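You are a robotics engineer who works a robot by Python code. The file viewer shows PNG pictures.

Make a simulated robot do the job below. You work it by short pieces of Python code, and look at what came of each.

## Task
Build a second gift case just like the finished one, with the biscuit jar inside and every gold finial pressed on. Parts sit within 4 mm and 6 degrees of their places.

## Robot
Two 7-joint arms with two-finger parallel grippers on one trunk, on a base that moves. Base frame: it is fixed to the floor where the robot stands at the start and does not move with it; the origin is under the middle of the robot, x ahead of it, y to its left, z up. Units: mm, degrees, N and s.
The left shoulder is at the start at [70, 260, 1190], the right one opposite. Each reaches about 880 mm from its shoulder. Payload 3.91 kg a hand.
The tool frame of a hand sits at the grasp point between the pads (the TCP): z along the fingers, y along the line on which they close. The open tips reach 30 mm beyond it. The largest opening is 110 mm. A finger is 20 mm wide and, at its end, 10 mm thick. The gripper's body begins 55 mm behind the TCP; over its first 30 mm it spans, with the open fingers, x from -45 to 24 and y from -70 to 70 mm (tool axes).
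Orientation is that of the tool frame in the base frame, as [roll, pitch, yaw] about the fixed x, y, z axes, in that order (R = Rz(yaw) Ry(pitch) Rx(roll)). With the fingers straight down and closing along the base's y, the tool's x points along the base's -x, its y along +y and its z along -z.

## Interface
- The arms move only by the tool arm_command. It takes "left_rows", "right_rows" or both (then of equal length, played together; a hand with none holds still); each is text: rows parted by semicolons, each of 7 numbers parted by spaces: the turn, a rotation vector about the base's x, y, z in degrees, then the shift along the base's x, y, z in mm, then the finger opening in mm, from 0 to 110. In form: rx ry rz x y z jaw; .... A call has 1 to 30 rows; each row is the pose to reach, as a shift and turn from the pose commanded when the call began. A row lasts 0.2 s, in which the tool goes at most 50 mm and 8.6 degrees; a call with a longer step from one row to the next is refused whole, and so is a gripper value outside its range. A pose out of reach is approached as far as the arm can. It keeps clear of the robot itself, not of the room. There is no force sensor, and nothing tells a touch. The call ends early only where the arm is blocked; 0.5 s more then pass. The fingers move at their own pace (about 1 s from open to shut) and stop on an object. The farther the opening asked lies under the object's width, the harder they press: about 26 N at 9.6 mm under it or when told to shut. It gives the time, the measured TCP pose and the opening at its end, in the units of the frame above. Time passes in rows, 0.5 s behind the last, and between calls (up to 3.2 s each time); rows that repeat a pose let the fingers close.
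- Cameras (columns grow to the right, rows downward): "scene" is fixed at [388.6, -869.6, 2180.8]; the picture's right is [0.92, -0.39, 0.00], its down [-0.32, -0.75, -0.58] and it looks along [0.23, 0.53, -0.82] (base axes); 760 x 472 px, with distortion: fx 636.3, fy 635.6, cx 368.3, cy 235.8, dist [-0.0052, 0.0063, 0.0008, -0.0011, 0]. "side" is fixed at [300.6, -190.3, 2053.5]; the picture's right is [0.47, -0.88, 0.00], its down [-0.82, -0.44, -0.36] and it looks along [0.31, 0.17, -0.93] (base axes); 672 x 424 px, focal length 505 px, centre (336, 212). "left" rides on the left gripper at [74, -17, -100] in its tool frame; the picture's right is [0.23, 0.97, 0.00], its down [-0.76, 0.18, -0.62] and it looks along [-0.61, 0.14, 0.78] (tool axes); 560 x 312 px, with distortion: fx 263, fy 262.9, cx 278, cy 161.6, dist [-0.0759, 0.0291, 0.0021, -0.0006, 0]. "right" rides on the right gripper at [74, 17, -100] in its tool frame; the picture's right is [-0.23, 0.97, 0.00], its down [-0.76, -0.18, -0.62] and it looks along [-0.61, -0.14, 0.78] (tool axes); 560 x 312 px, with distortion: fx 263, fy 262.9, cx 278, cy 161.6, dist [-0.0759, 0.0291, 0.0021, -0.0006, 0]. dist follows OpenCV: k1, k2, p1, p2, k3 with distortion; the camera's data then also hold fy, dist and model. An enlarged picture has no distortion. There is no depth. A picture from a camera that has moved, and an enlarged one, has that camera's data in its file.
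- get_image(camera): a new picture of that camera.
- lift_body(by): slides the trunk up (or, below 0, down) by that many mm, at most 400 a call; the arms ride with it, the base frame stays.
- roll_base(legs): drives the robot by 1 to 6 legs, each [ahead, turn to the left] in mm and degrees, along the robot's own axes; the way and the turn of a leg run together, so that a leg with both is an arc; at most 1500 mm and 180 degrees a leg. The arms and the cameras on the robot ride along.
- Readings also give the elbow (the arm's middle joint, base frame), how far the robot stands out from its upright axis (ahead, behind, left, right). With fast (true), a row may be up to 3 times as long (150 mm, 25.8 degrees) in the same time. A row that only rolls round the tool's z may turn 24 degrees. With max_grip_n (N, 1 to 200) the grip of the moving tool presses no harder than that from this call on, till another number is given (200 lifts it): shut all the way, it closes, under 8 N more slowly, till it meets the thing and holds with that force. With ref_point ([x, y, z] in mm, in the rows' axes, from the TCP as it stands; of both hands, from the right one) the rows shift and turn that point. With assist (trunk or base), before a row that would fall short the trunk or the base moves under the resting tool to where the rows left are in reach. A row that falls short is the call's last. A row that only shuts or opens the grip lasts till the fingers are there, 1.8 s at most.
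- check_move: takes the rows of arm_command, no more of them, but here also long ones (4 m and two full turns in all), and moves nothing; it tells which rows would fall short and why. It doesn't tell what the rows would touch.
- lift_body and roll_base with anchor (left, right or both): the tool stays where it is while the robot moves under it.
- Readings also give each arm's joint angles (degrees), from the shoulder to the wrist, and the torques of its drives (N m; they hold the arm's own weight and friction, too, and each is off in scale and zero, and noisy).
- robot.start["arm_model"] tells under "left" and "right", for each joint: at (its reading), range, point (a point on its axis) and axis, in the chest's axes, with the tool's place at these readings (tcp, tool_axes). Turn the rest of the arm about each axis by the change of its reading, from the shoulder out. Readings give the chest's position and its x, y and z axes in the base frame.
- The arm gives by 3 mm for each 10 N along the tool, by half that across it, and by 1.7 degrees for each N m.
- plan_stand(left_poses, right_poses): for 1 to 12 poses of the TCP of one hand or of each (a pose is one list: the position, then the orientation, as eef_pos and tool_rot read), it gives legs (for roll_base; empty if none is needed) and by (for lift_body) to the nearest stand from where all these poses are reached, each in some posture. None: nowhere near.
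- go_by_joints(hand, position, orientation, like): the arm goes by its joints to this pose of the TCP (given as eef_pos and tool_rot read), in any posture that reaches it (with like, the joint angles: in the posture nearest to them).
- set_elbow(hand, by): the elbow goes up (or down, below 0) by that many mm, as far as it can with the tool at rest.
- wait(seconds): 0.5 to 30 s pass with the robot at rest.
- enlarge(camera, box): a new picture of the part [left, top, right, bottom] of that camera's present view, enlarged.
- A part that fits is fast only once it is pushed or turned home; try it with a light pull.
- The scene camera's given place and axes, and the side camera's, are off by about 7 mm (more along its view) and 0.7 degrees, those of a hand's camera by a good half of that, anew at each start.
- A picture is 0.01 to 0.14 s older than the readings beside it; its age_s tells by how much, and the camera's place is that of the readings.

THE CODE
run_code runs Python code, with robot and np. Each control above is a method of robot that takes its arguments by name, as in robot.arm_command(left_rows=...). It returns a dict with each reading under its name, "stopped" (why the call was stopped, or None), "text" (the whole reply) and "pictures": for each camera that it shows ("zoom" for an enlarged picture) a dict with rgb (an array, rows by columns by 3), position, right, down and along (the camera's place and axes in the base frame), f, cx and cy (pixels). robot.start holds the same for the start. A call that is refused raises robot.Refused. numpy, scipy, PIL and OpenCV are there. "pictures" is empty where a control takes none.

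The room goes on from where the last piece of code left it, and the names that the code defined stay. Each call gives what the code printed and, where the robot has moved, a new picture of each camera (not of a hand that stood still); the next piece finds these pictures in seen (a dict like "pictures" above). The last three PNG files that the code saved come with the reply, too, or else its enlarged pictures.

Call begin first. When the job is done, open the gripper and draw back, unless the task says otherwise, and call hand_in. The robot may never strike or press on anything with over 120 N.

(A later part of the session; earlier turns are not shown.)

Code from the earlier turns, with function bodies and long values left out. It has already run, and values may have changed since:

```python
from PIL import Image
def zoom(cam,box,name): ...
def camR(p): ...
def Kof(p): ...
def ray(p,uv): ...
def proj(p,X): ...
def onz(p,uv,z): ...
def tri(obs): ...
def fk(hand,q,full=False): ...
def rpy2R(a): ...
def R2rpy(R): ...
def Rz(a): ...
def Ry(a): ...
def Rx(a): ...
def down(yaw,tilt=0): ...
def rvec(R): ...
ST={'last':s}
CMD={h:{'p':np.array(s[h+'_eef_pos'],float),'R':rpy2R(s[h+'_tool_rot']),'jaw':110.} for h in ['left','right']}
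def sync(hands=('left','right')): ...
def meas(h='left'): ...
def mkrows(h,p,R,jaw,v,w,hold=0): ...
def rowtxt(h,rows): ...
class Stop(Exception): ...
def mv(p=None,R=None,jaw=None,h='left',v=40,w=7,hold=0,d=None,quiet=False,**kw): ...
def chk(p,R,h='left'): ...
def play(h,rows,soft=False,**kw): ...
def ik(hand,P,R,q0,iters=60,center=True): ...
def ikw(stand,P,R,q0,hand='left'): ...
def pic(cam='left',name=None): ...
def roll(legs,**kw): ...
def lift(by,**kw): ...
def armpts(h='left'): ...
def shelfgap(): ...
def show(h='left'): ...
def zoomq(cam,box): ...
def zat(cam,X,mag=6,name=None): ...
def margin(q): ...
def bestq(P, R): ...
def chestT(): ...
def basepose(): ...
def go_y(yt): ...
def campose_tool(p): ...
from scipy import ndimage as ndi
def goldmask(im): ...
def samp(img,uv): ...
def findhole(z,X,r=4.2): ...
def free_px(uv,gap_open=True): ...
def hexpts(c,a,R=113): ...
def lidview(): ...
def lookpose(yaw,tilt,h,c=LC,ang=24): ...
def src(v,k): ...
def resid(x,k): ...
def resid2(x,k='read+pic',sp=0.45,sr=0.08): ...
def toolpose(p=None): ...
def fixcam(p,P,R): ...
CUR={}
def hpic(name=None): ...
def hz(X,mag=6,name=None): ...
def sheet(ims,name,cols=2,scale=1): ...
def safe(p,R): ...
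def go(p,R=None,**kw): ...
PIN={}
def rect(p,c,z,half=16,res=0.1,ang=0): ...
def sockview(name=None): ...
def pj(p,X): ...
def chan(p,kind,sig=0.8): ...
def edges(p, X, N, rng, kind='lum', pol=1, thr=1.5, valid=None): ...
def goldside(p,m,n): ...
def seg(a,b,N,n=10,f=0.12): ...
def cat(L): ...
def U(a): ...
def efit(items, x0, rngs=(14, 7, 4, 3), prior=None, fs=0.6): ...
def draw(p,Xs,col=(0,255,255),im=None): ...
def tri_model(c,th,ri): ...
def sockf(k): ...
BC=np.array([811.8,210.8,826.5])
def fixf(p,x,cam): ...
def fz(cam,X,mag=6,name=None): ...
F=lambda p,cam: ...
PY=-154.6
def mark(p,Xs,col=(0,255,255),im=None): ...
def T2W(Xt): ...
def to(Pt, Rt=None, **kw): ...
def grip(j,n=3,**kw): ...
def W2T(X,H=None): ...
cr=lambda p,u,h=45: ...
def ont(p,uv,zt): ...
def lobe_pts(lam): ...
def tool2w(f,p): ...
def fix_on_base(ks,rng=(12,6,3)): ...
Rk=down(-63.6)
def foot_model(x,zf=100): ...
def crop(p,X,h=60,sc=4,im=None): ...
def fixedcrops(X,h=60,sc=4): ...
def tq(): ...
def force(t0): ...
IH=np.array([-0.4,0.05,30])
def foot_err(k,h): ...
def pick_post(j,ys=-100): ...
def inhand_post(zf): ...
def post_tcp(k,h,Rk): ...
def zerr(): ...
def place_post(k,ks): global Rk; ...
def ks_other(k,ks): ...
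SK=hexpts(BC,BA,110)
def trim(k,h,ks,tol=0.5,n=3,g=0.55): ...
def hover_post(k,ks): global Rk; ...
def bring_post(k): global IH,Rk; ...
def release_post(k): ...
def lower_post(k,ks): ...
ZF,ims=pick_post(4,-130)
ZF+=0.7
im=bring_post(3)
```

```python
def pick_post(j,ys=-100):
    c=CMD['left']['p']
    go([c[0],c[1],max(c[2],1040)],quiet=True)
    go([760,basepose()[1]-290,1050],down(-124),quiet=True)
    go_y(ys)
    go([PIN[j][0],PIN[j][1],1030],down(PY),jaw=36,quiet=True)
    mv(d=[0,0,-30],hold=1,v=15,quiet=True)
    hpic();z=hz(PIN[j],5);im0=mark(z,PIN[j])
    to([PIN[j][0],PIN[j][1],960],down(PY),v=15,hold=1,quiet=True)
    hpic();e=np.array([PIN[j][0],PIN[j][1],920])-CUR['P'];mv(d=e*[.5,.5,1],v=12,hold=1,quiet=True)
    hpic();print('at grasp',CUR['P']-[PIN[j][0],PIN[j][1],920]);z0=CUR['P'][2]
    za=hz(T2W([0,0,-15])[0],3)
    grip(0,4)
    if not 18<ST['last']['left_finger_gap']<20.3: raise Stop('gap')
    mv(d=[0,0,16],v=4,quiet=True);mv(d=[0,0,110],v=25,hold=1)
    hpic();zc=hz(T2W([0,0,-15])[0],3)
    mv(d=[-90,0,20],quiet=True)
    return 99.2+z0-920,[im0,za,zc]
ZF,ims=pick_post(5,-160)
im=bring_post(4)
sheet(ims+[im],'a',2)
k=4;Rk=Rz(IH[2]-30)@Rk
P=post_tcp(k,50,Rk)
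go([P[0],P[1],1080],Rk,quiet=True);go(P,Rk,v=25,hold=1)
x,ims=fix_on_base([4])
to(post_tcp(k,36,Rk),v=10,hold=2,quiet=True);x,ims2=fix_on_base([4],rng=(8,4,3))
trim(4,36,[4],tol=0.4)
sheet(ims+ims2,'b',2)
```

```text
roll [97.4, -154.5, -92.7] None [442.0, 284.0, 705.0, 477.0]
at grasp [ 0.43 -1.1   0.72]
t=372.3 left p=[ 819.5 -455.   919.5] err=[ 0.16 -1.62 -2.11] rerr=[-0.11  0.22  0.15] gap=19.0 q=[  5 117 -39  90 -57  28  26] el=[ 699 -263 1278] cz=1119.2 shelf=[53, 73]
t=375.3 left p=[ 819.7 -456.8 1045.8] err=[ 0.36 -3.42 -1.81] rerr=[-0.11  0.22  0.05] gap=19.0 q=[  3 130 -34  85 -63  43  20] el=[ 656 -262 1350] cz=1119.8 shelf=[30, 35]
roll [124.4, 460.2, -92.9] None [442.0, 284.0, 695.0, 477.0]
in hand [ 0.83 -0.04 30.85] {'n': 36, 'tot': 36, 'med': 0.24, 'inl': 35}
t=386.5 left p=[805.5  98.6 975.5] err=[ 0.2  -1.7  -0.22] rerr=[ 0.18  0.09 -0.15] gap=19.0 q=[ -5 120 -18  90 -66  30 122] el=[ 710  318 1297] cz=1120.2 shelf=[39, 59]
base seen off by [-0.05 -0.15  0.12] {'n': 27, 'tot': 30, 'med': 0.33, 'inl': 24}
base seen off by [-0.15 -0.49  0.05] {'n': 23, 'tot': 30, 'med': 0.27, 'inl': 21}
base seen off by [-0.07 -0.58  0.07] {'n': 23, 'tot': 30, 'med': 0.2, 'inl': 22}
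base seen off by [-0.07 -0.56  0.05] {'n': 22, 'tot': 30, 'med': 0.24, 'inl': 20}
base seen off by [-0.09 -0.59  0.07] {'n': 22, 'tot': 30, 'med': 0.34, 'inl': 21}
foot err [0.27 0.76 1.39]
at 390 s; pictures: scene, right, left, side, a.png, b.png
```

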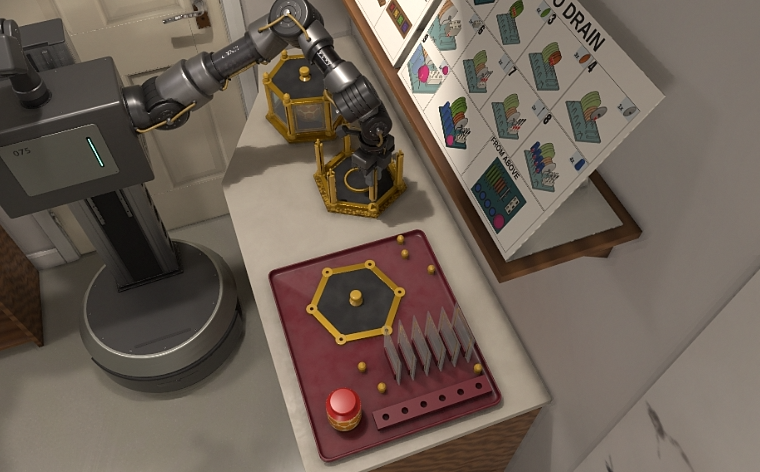

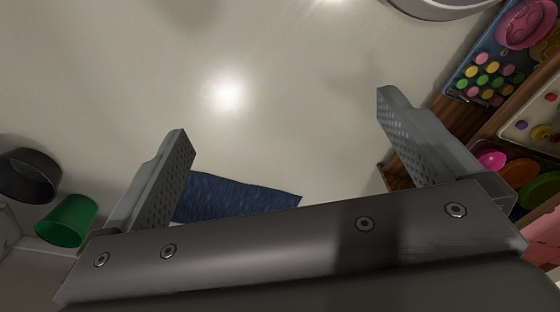

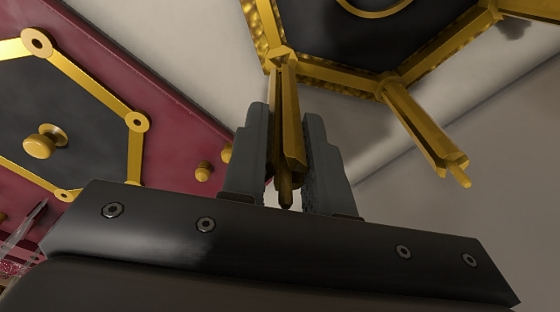

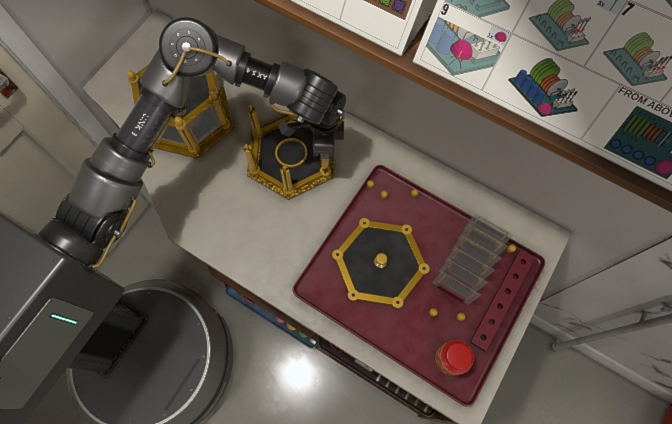

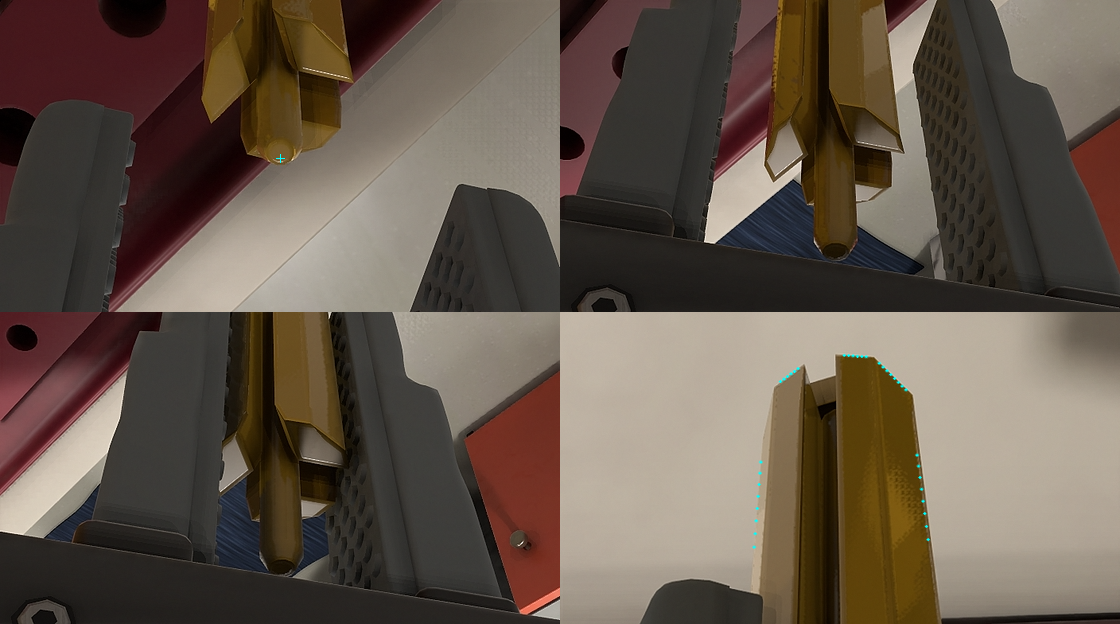

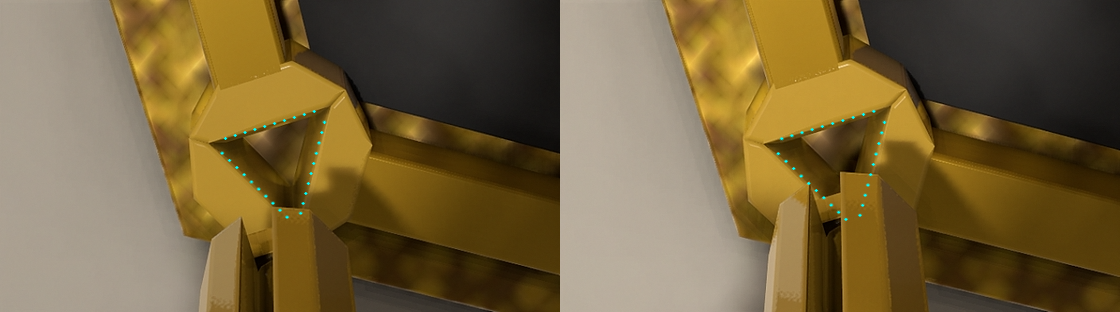

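```python
mv(d=[0,0,-14],v=7,hold=1);x,i1=fix_on_base([4],rng=(8,4,3));e=foot_err(4,22);print(e)
mv(d=[-e[0]*.8,-e[1]*.8,-6-e[2]],v=3,hold=1);x,i2=fix_on_base([4],rng=(8,4,3));e=foot_err(4,16);print(e)
if np.hypot(*e[:2])<1.1:
    mv(d=[-e[0]*.8,-e[1]*.8,-11],v=2.5,hold=1);hpic();e=foot_err(4,0);print(e)
    if e[2]<8:
        mv(d=[0,0,-e[2]-1],v=2,hold=1);hpic();print(foot_err(4,0))
sheet(i1+i2+[hz(SK[4],6),np.hstack(fixedcrops(SK[4]+[0,0,8],35))],'a',2)
```

```text
t=390.6 left p=[805.1 100.7 948.9] err=[ 0.5  -0.25  0.86] rerr=[ 0.05 -0.09 -0.15] gap=19.0 q=[ -6 117 -18  91 -65  27 123] el=[ 722  320 1282] cz=1120.2 shelf=[50, 70]
base seen off by [ 0.31 -0.27  0.04] {'n': 17, 'tot': 30, 'med': 0.26, 'inl': 14}
[-0.27  0.26  1.07]
t=391.6 left p=[804.9 102.  941.4] err=[0.09 1.26 0.43] rerr=[ 0.13 -0.04 -0.15] gap=19.0 q=[ -6 117 -19  90 -64  26 123] el=[ 720  320 1278] cz=1120.2 shelf=[53, 73]
base seen off by [-0.24  0.15 -0.02] {'n': 13, 'tot': 30, 'med': 0.12, 'inl': 10}
[ 0.57  1.24 -0.74]
at 392 s; pictures: scene, left, side, a.png
```

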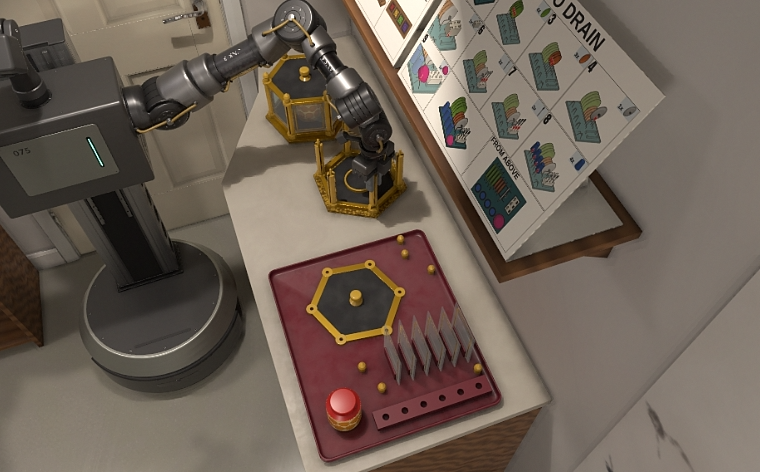

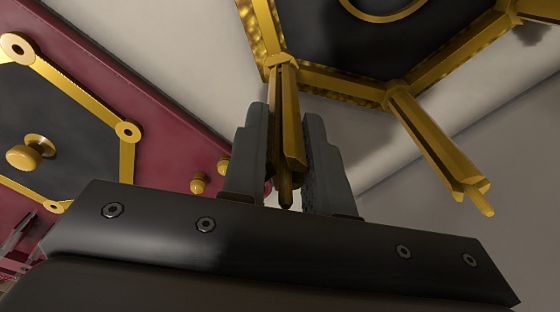

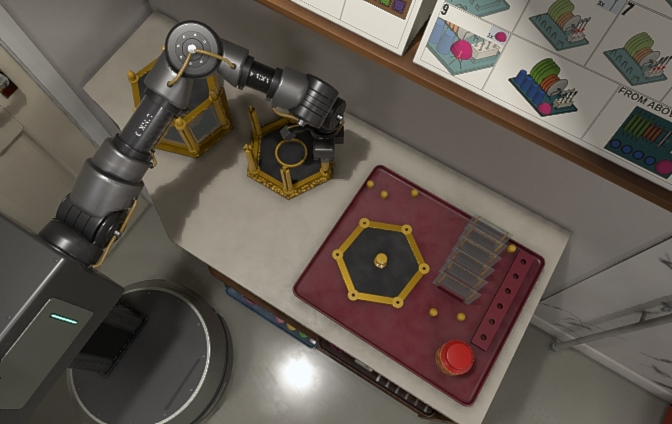

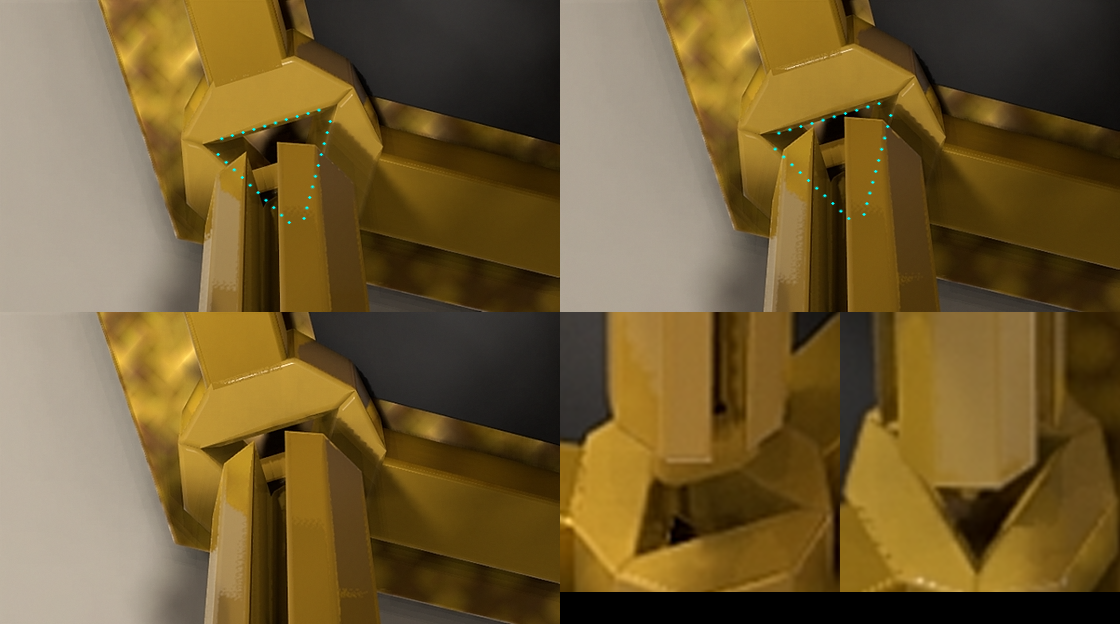

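```python
mv(d=[-0.45,-1.0,-2],v=3,hold=1);x,i2=fix_on_base([4],rng=(6,4,3));e=foot_err(4,14);print(e)
mv(d=[0,0,-9],v=2.5,hold=1);hpic();e=foot_err(4,0);print(e)
if e[2]<8:
    mv(d=[0,0,-e[2]-1],v=2,hold=1);hpic();print(foot_err(4,0))
sheet(i2+[hz(SK[4],6),np.hstack(fixedcrops(SK[4]+[0,0,8],35))],'a',2)
```

```text
t=392.2 left p=[805.6  99.7 939.8] err=[ 1.24 -0.04  0.83] rerr=[ 0.05 -0.09 -0.15] gap=19.0 q=[ -6 116 -18  90 -64  26 123] el=[ 723  318 1275] cz=1120.2 shelf=[54, 74]
base seen off by [0.29 0.22 0.04] {'n': 15, 'tot': 30, 'med': 0.13, 'inl': 13}
[ 0.52 -0.87 -0.58]
t=393.3 left p=[804.5  99.5 929.7] err=[ 0.14 -0.24 -0.27] rerr=[ 0.09 -0.18 -0.15] gap=19.0 q=[ -7 116 -18  91 -64  25 124] el=[ 727  319 1268] cz=1120.2 shelf=[58, 78]
[-0.52 -0.94  4.03]
t=394.2 left p=[803.5  99.4 924. ] err=[-0.86 -0.34 -0.94] rerr=[ 0.   -0.22 -0.15] gap=19.0 q=[ -7 115 -18  91 -64  24 124] el=[ 725  318 1267] cz=1120.2 shelf=[61, 81]
[ 0.03 -1.12 -1.74]
at 394 s; pictures: scene, left, side, a.png
```

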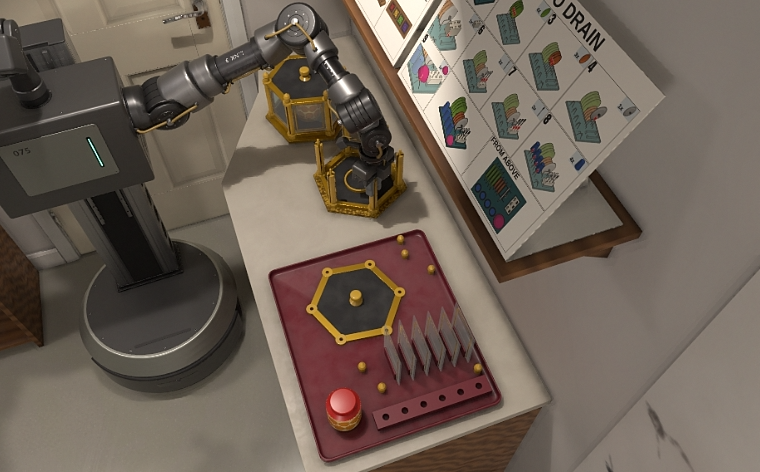

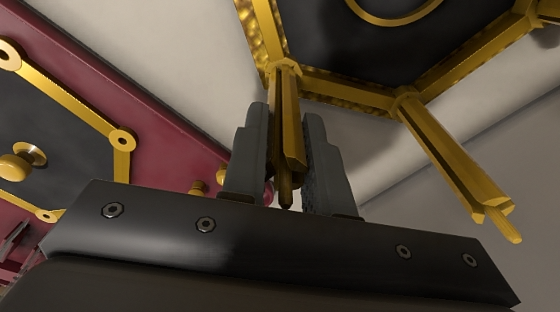

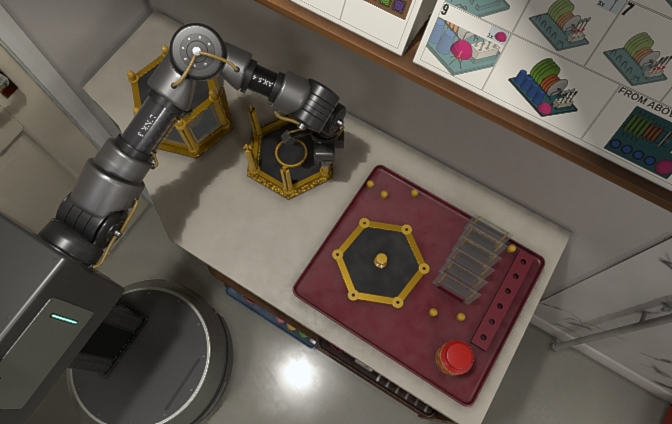

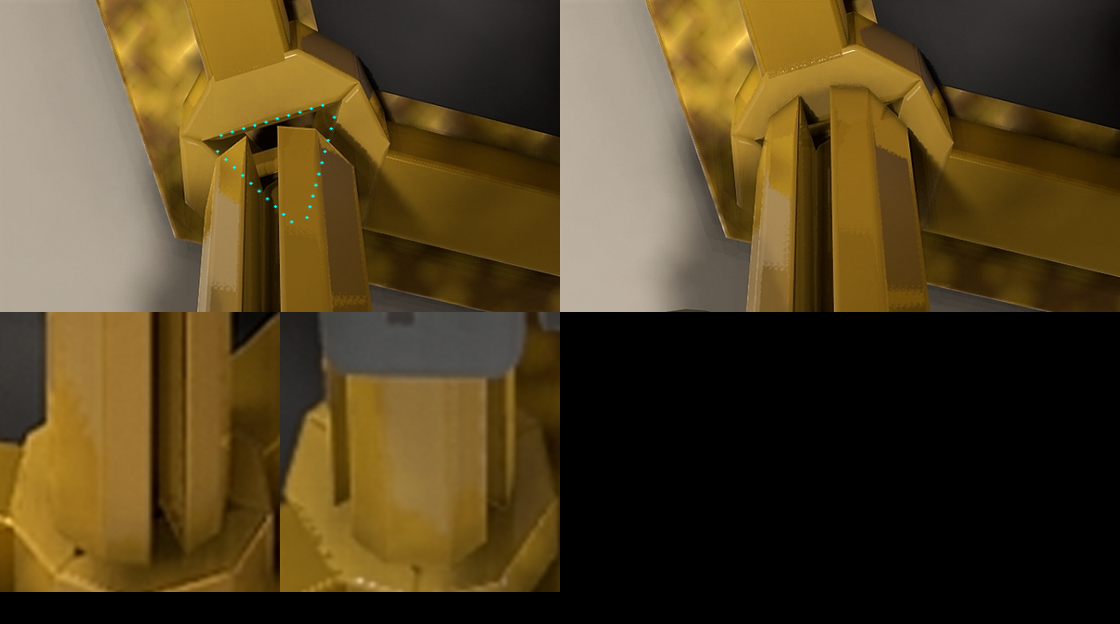

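```python
mv(d=[0,0.6,-0.5],hold=1,quiet=True)
release_post(4)
mv(d=[0,0,35],jaw=110,quiet=True)
PT=SK+[0,0,133.5]
PV=[]
def pinview():
    p=hpic();zs={}
    for k in range(6):
        uv=proj(p,PT[k])[0]
        if free_px(uv) and uv[1]>14: zs[k]=hz(PT[k],6)
    zs['ring']=hz(BC+[0,0,-10],4)
    PV.append(zs);print(list(zs));return zs
go([815,240,1070],down(-94),hold=1);pinview()
go([800,170,1070],down(-274),hold=1);pinview()
go([815,215,1070],down(-184),hold=1);pinview()
def pc(z,k,h=45,sc=3):
    return crop(z,PT[k],h,sc,mark(z,PT[k]))
sheet([pc(zs[k],k) if k in zs else np.zeros((270,270,3),np.uint8) for zs in PV for k in range(6)],'a',6)
sheet([zs['ring'] for zs in PV],'b',3)
```

```text
t=399.4 left p=[ 803.9  100.5 1003.5] err=[-0.46  0.16 -0.94] rerr=[ 0.09  0.05 -0.15] gap=36.1 q=[ -4 122 -17  88 -69  33 120] el=[ 704  321 1308] cz=1120.2 shelf=[33, 53]
t=402.3 left p=[ 817.4  241.3 1071.2] err=[2.4 1.3 1.2] rerr=[0.11 0.09 0.  ] gap=110.1 q=[ 21 135 -43  98 -70  39  78] el=[ 667  442 1365] cz=1119.2 shelf=[42, 32]
[0, 3, 4, 5, 'ring']
t=408.1 left p=[ 799.8  170.3 1069.8] err=[-0.2  0.3 -0.2] rerr=[ 0.1  -0.01 -0.  ] gap=110.1 q=[  7 136 -35  97 -60  43 -91] el=[ 658  377 1382] cz=1120.1 shelf=[44, 29]
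[0, 2, 3, 5, 'ring']
t=411.2 left p=[ 813.1  214.4 1071.3] err=[-1.9 -0.6  1.3] rerr=[-0.19  0.11 -0.1 ] gap=110.1 q=[ 19 132 -37  96 -73  38 -10] el=[ 674  422 1355] cz=1120.0 shelf=[33, 33]
[1, 2, 3, 4, 'ring']
at 411 s; pictures: scene, left, side, a.png, b.png
```

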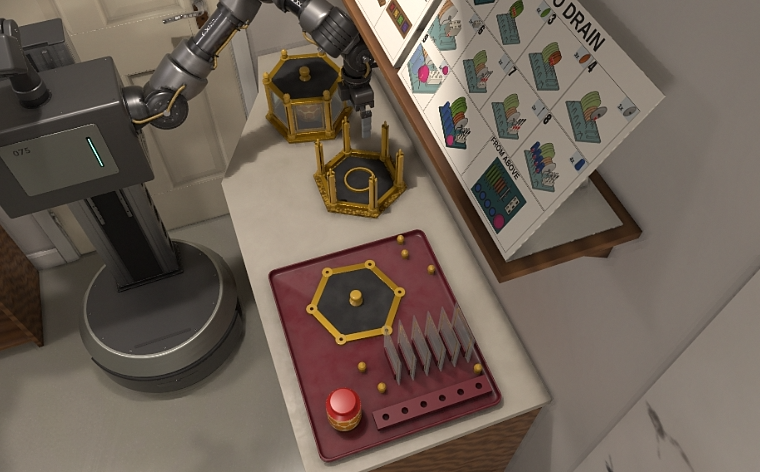

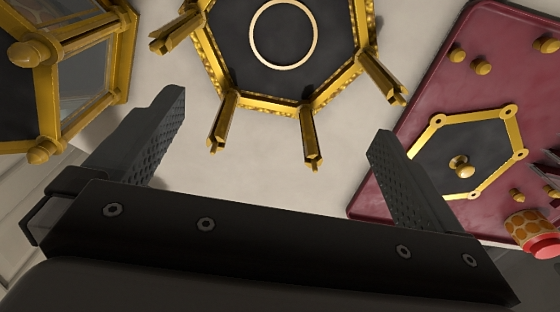

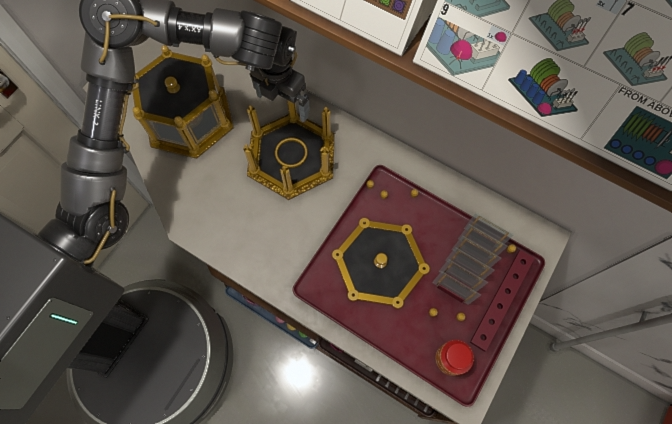

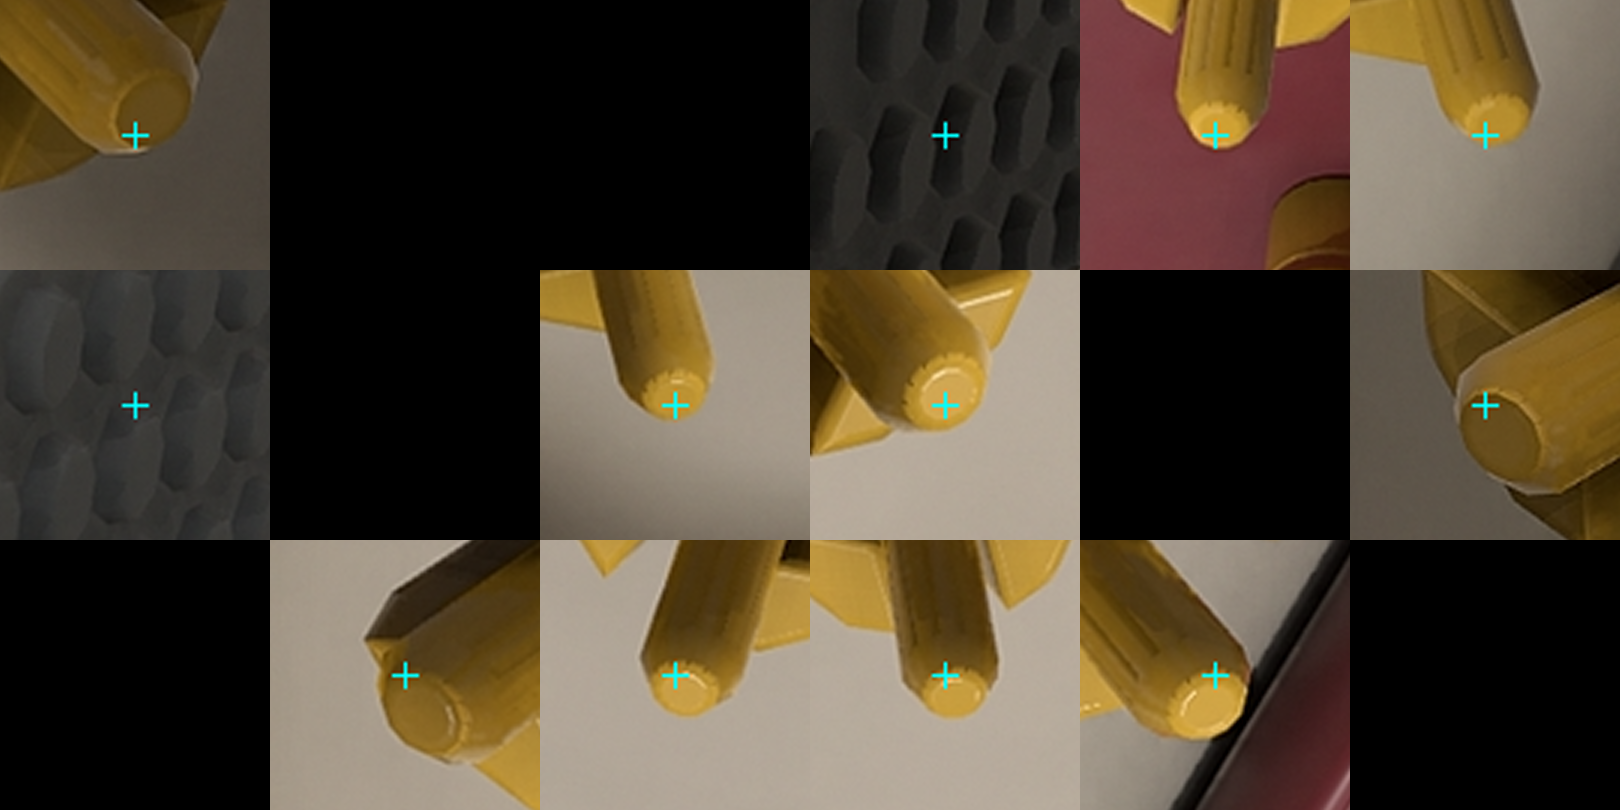

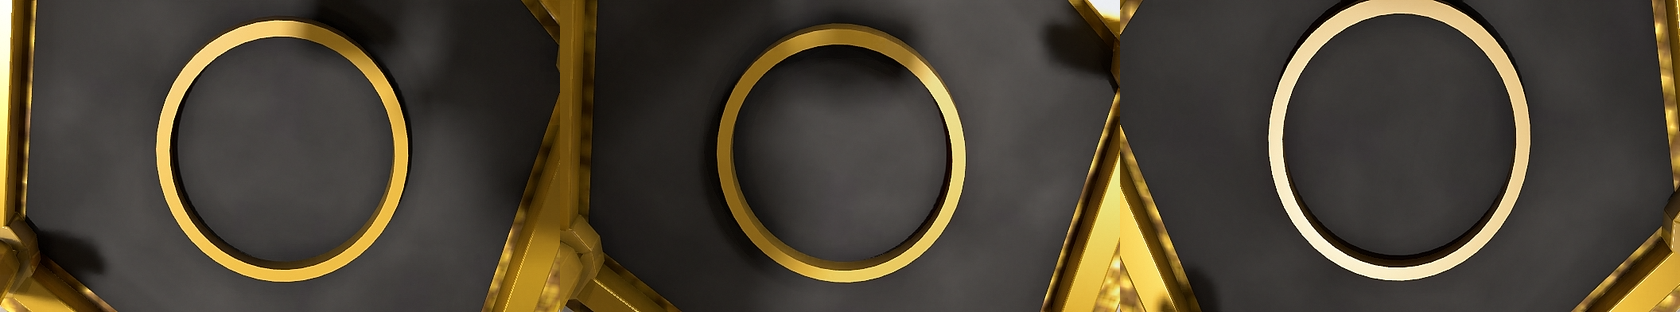

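```python
def circ(c,r,sgn,a0=0,a1=360,n=36):
    a=np.radians(np.linspace(a0,a1,n,endpoint=(a1-a0)<360));Uu=np.c_[np.cos(a),np.sin(a),0*a]
    return np.array(c)+r*Uu,np.c_[-Uu[:,1],Uu[:,0],0*a],sgn*Uu
def ringm(p):
    def f(x):
        d=BC-p['position'];a=np.degrees(np.arctan2(d[1],d[0]))
        return cat([circ(x[:3],x[3],1,a+100,a+260,20),circ(x[:3],x[4],-1,a-80,a+80,20)])
    return f
ro=dict(kind='lum',pol=1,thr=4)
x,info=efit([(zs['ring'],ringm(zs['ring']),ro) for zs in PV],[*BC[:2],818,36,41],rngs=(16,6,3));print(x,info)
RING=x.copy()
for zs in PV:
    z=zs['ring'];xx,info=efit([(z,lambda y:ringm(z)(np.r_[y,RING[2:]]),ro)],RING[:2],rngs=(6,3));print(xx-BC[:2],info);zs['off']=np.r_[xx-BC[:2],0]
clicks={(0,0):(154,107),(0,4):(1219-1080,126),(0,5):(1497-1350,120),(1,2):(677-540,394-270),(1,3):(947-810,391-270),(1,5):(1500-1350,433-270),(2,1):(423-270,717-540),(2,2):(685-540,690-540),(2,3):(953-810,692-540),(2,4):(1208-1080,707-540)}
for (i,k),uv in clicks.items():
    z=PV[i][k];u=np.round(pj(z,PT[k])[0])+(np.array(uv)/3-45)
    print(i,k,onz(z,u,PT[k][2])-PV[i]['off']-PT[k])
go([760,170,1050],down(-124),quiet=True)
go_y(40)
JAR=np.array([520,-392,890.])
JV=[]
for P,yaw in [([540,-370,1010],-124),([560,-400,1000],-200)]:
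    go(P,down(yaw),hold=1);hpic();JV.append(hz(JAR-[0,0,30],2.2))
sheet(JV+[fz('scene',JAR-[0,0,40],6)],'a',2)
```

```text
[811.22 210.8  820.12  37.9   43.44] {'n': 99, 'tot': 120, 'med': 0.64, 'inl': 63}
[0.57 1.36] {'n': 40, 'tot': 40, 'med': 0.33, 'inl': 39}
[-0.28 -0.11] {'n': 40, 'tot': 40, 'med': 0.3, 'inl': 38}
[-0.84  0.16] {'n': 40, 'tot': 40, 'med': 0.44, 'inl': 35}
0 0 [-0.25  0.    0.  ]
0 4 [-0.4  -0.51  0.  ]
0 5 [-0.3  -0.07  0.  ]
1 2 [ 0.46 -0.85  0.  ]
1 3 [ 0.46 -0.52  0.  ]
1 5 [-0.21  1.23  0.  ]
2 1 [-0.97 -0.75  0.  ]
2 2 [-0.23 -0.72  0.  ]
2 3 [-0.43 -0.91  0.  ]
2 4 [-0.86 -0.59  0.  ]
roll [104.4, 37.3, -93.0] None [441.0, 284.0, 713.0, 477.0]
t=418.3 left p=[ 542.5 -373.9 1008.7] err=[ 2.5 -3.9 -1.3] rerr=[-0.03  0.14 -0.1 ] gap=110.1 q=[-15 133   9 124 -57  28 110] el=[ 628 -160 1364] cz=1119.8 shelf=[54, 74]
t=420.8 left p=[ 560.6 -402.7  999.4] err=[ 0.6 -2.7 -0.6] rerr=[ 0.22  0.03 -0.  ] gap=110.1 q=[-20 135   7 116 -54  29  30] el=[ 621 -182 1363] cz=1119.6 shelf=[63, 83]
at 421 s; pictures: scene, right, left, side, a.png
```

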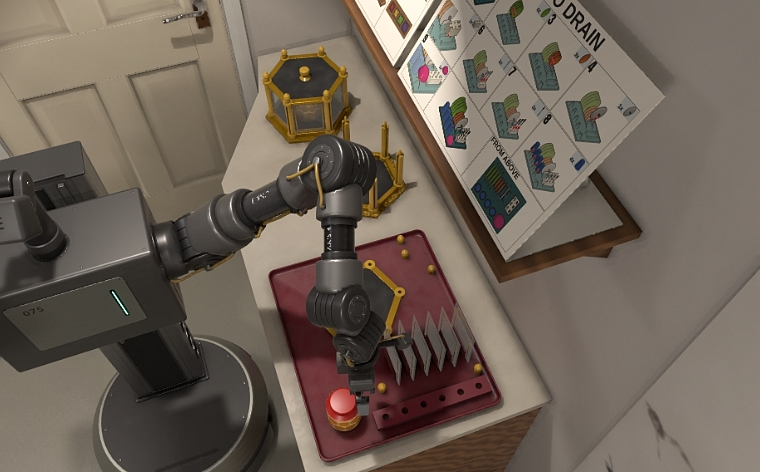

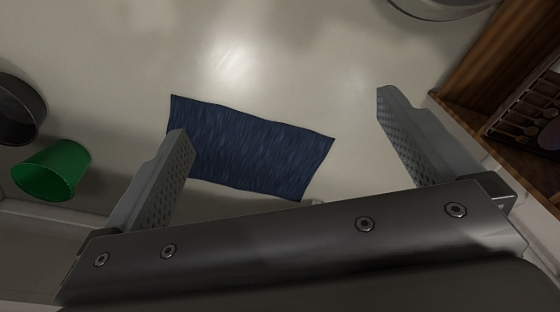

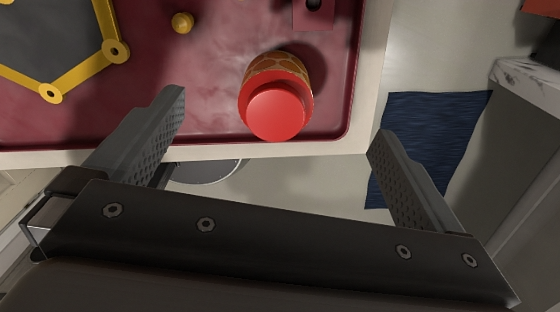

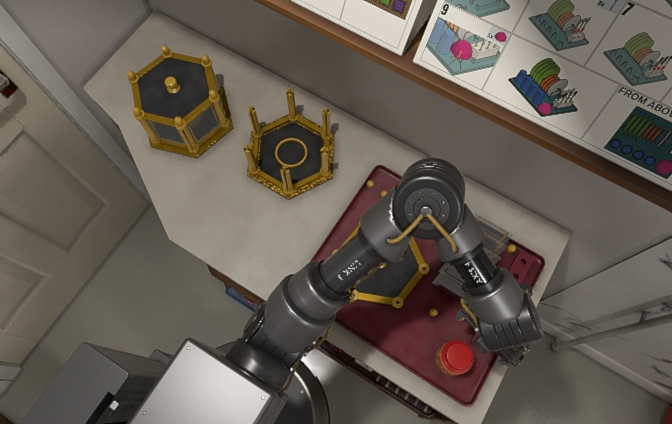

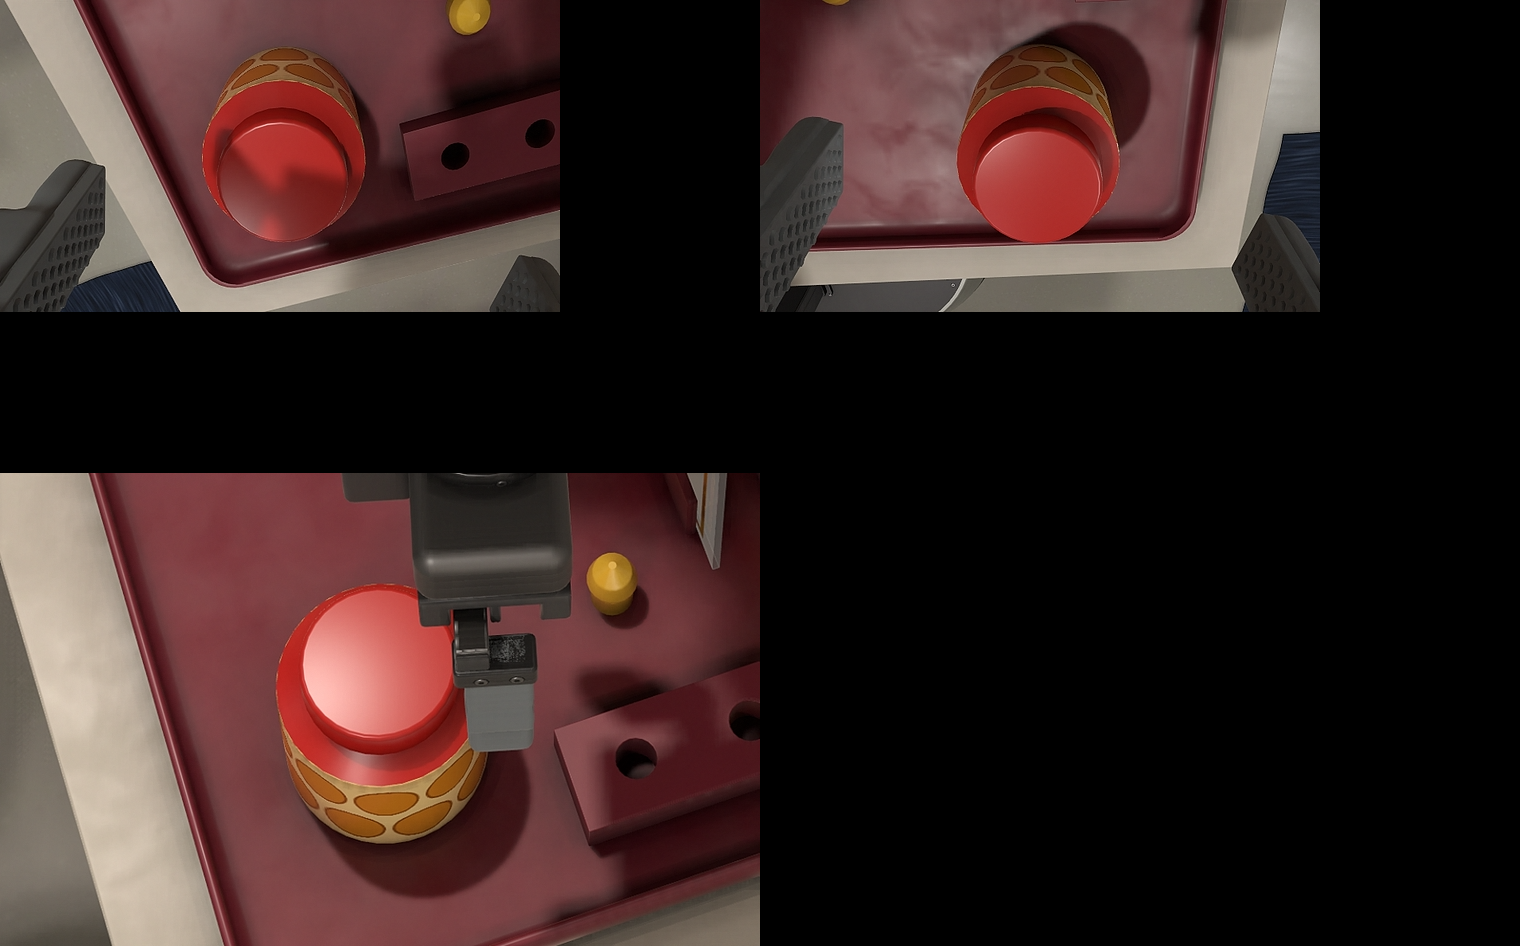

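```python
zsn=fz('scene',JAR-[0,0,40],6)
X,e=tri([(JV[0],(283,182)),(JV[1],(278,185)),(zsn,(378,187))]);print(X,e)
def shm(p):
    def f(x):
        d=JAR-p['position'];a=np.degrees(np.arctan2(d[1],d[0]))
        return circ(x[:3],x[3],1,a+95,a+265,30)
    return f
for p in JV+[zsn]:
    im=p['rgb'].astype(float);p['_g0.8']=ndi.gaussian_filter(im[...,1],0.8)
Xs,e=tri([(JV[0],(283,156)),(JV[1],(278,160))]);print(Xs,e)
x,info=efit([(p,shm(p),dict(kind='g',pol=1,thr=3)) for p in JV+[zsn]],[X[0],X[1],X[2]-20,36],rngs=(16,8,4,3));print(x,info)
JS=x.copy()
ims=[]
for p in JV+[zsn]:
    im=draw(p,shm(p)(x)[0]);im=draw(p,circ([x[0],x[1],X[2]],26,1)[0],(0,255,0),im);im=draw(p,circ([x[0],x[1],803],33,1)[0],(255,255,255),im);ims.append(im)
sheet([ims[0],ims[1],ims[2][80:392,100:660]],'a',2)
```

```text
[ 522.6  -390.58  889.27] [0.4, 1.3, 1.2]
[ 521.19 -390.68  860.26] [1.0, 1.0]
[ 521.78 -390.84  870.81   36.62] {'n': 83, 'tot': 90, 'med': 0.46, 'inl': 71}
at 421 s; pictures: a.png
```

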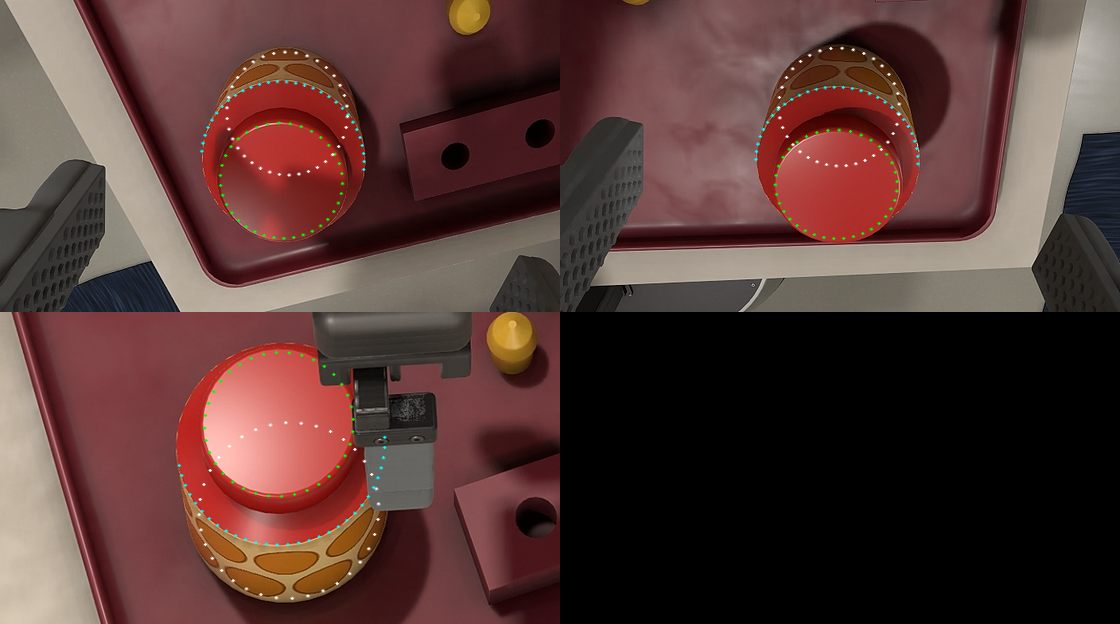

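```python
JY=-123.6
go([JS[0],JS[1],960],down(JY),jaw=95,hold=1)
hpic();to([JS[0],JS[1],915],down(JY),v=15,hold=1)
hpic();e=np.array([JS[0],JS[1],876])-CUR['P'];mv(d=e*[.6,.6,1],v=12,hold=1)
hpic();print(CUR['P']);JZ0=CUR['P'][2];a=CUR['p']
t0=tq()
grip(0,5)
mv(d=[0,0,15],v=4);mv(d=[0,0,40],v=15,hold=1);print(force(t0))
hpic();b=CUR['p']
sheet([a,b],'a',2)
fz('scene',JAR,6,'b')
```

```text
t=423.4 left p=[ 522.7 -395.   960.5] err=[ 0.92 -4.16  0.5 ] rerr=[ 0.44 -0.05  0.4 ] gap=95.1 q=[-27 132  16 123 -55  21 115] el=[ 630 -209 1335] cz=1119.7 shelf=[62, 82]
t=424.6 left p=[ 522.1 -388.2  915.2] err=[ 0.89 -1.16  0.44] rerr=[ 0.38 -0.04  0.09] gap=95.1 q=[-33 130  15 124 -52  14 115] el=[ 634 -221 1312] cz=1119.6 shelf=[68, 88]
t=425.8 left p=[ 522.7 -391.3  877. ] err=[ 1.61 -2.61  1.01] rerr=[ 0.38 -0.04  0.09] gap=95.1 q=[-40 129  15 123 -49   9 115] el=[ 636 -242 1291] cz=1119.7 shelf=[80, 100]
[ 523.6  -390.85  876.43]
t=428.2 left p=[ 523.6 -390.5  876.6] err=[ 2.51 -1.81  0.61] rerr=[ 0.38 -0.04  0.09] gap=0.1 q=[-40 129  15 123 -49   9 115] el=[ 638 -244 1290] cz=1119.7 shelf=[80, 100]
t=429.3 left p=[ 522.8 -391.1  891.8] err=[ 1.71 -2.41  0.81] rerr=[ 0.24 -0.06  0.09] gap=0.1 q=[-37 129  15 124 -50  11 115] el=[ 638 -234 1294] cz=1119.7 shelf=[75, 95]
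t=430.5 left p=[ 522.1 -391.7  931.4] err=[ 1.01 -3.01  0.41] rerr=[0.3  0.02 0.09] gap=0.1 q=[-31 130  15 124 -53  16 115] el=[ 631 -219 1322] cz=1119.6 shelf=[65, 85]
[-1.37  3.62  3.  ]
at 430 s; pictures: scene, left, side, a.png, b.png
```

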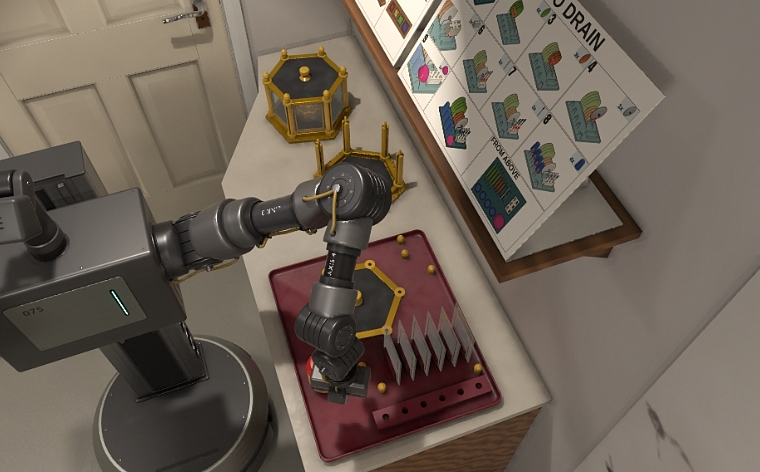

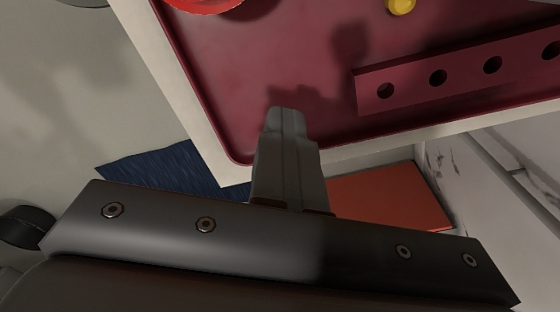

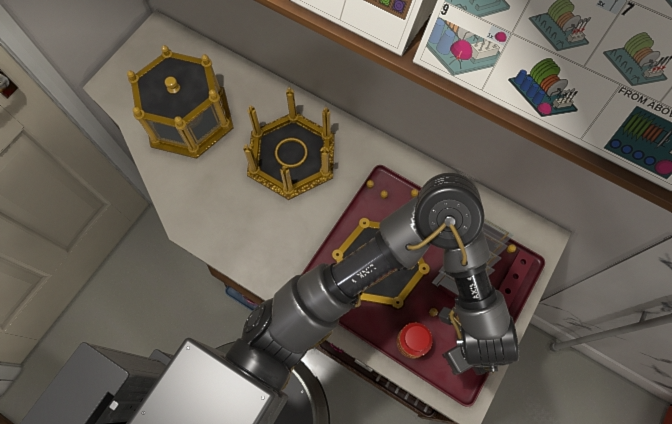

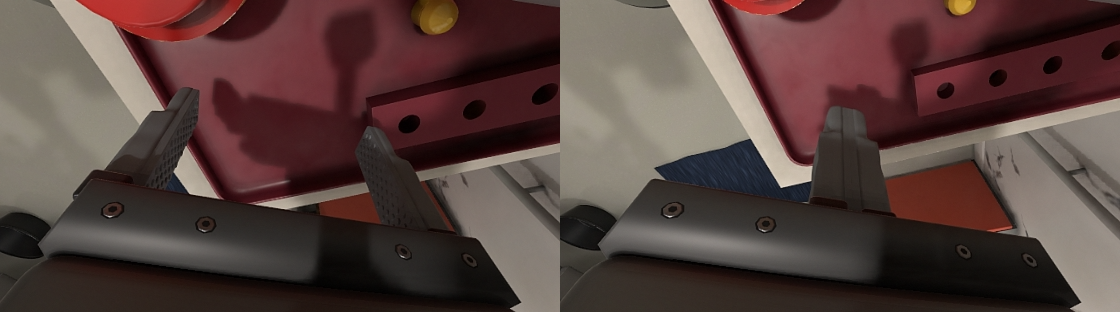

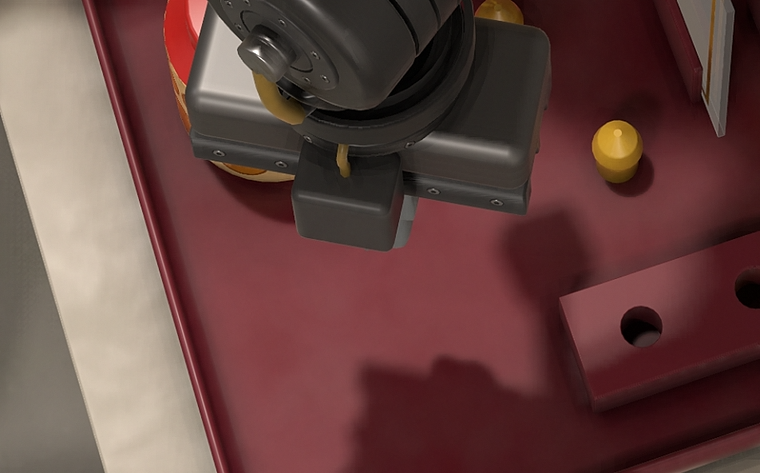

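```python
mv(d=[0,0,70],jaw=95,v=25,hold=1)
import glob
fl=sorted([f for f in glob.glob('*_left.png')],key=lambda f:int(f.split('_')[0]))
print(fl[-9:])
if fl: sheet([np.array(Image.open(f).convert('RGB')) for f in fl[-8:]],'a',2)
go([560,-400,1000],down(-200),hold=1)
fz('scene',[560,-290,830],4,'b');fz('side',[560,-290,830],4,'c')
```

```text
t=432.2 left p=[ 521.7 -390.8  999.6] err=[ 0.61 -2.11 -1.39] rerr=[-0.    0.1   0.09] gap=94.8 q=[-21 133  16 122 -57  27 114] el=[ 624 -182 1356] cz=1119.6 shelf=[59, 79]
[]
t=434.8 left p=[ 560.7 -401.7 1000.2] err=[ 0.7 -1.7  0.2] rerr=[ 0.06 -0.13  0.  ] gap=94.8 q=[-20 135   7 116 -54  29  30] el=[ 621 -181 1361] cz=1119.7 shelf=[62, 82]
at 435 s; pictures: scene, left, side, b.png, c.png
```

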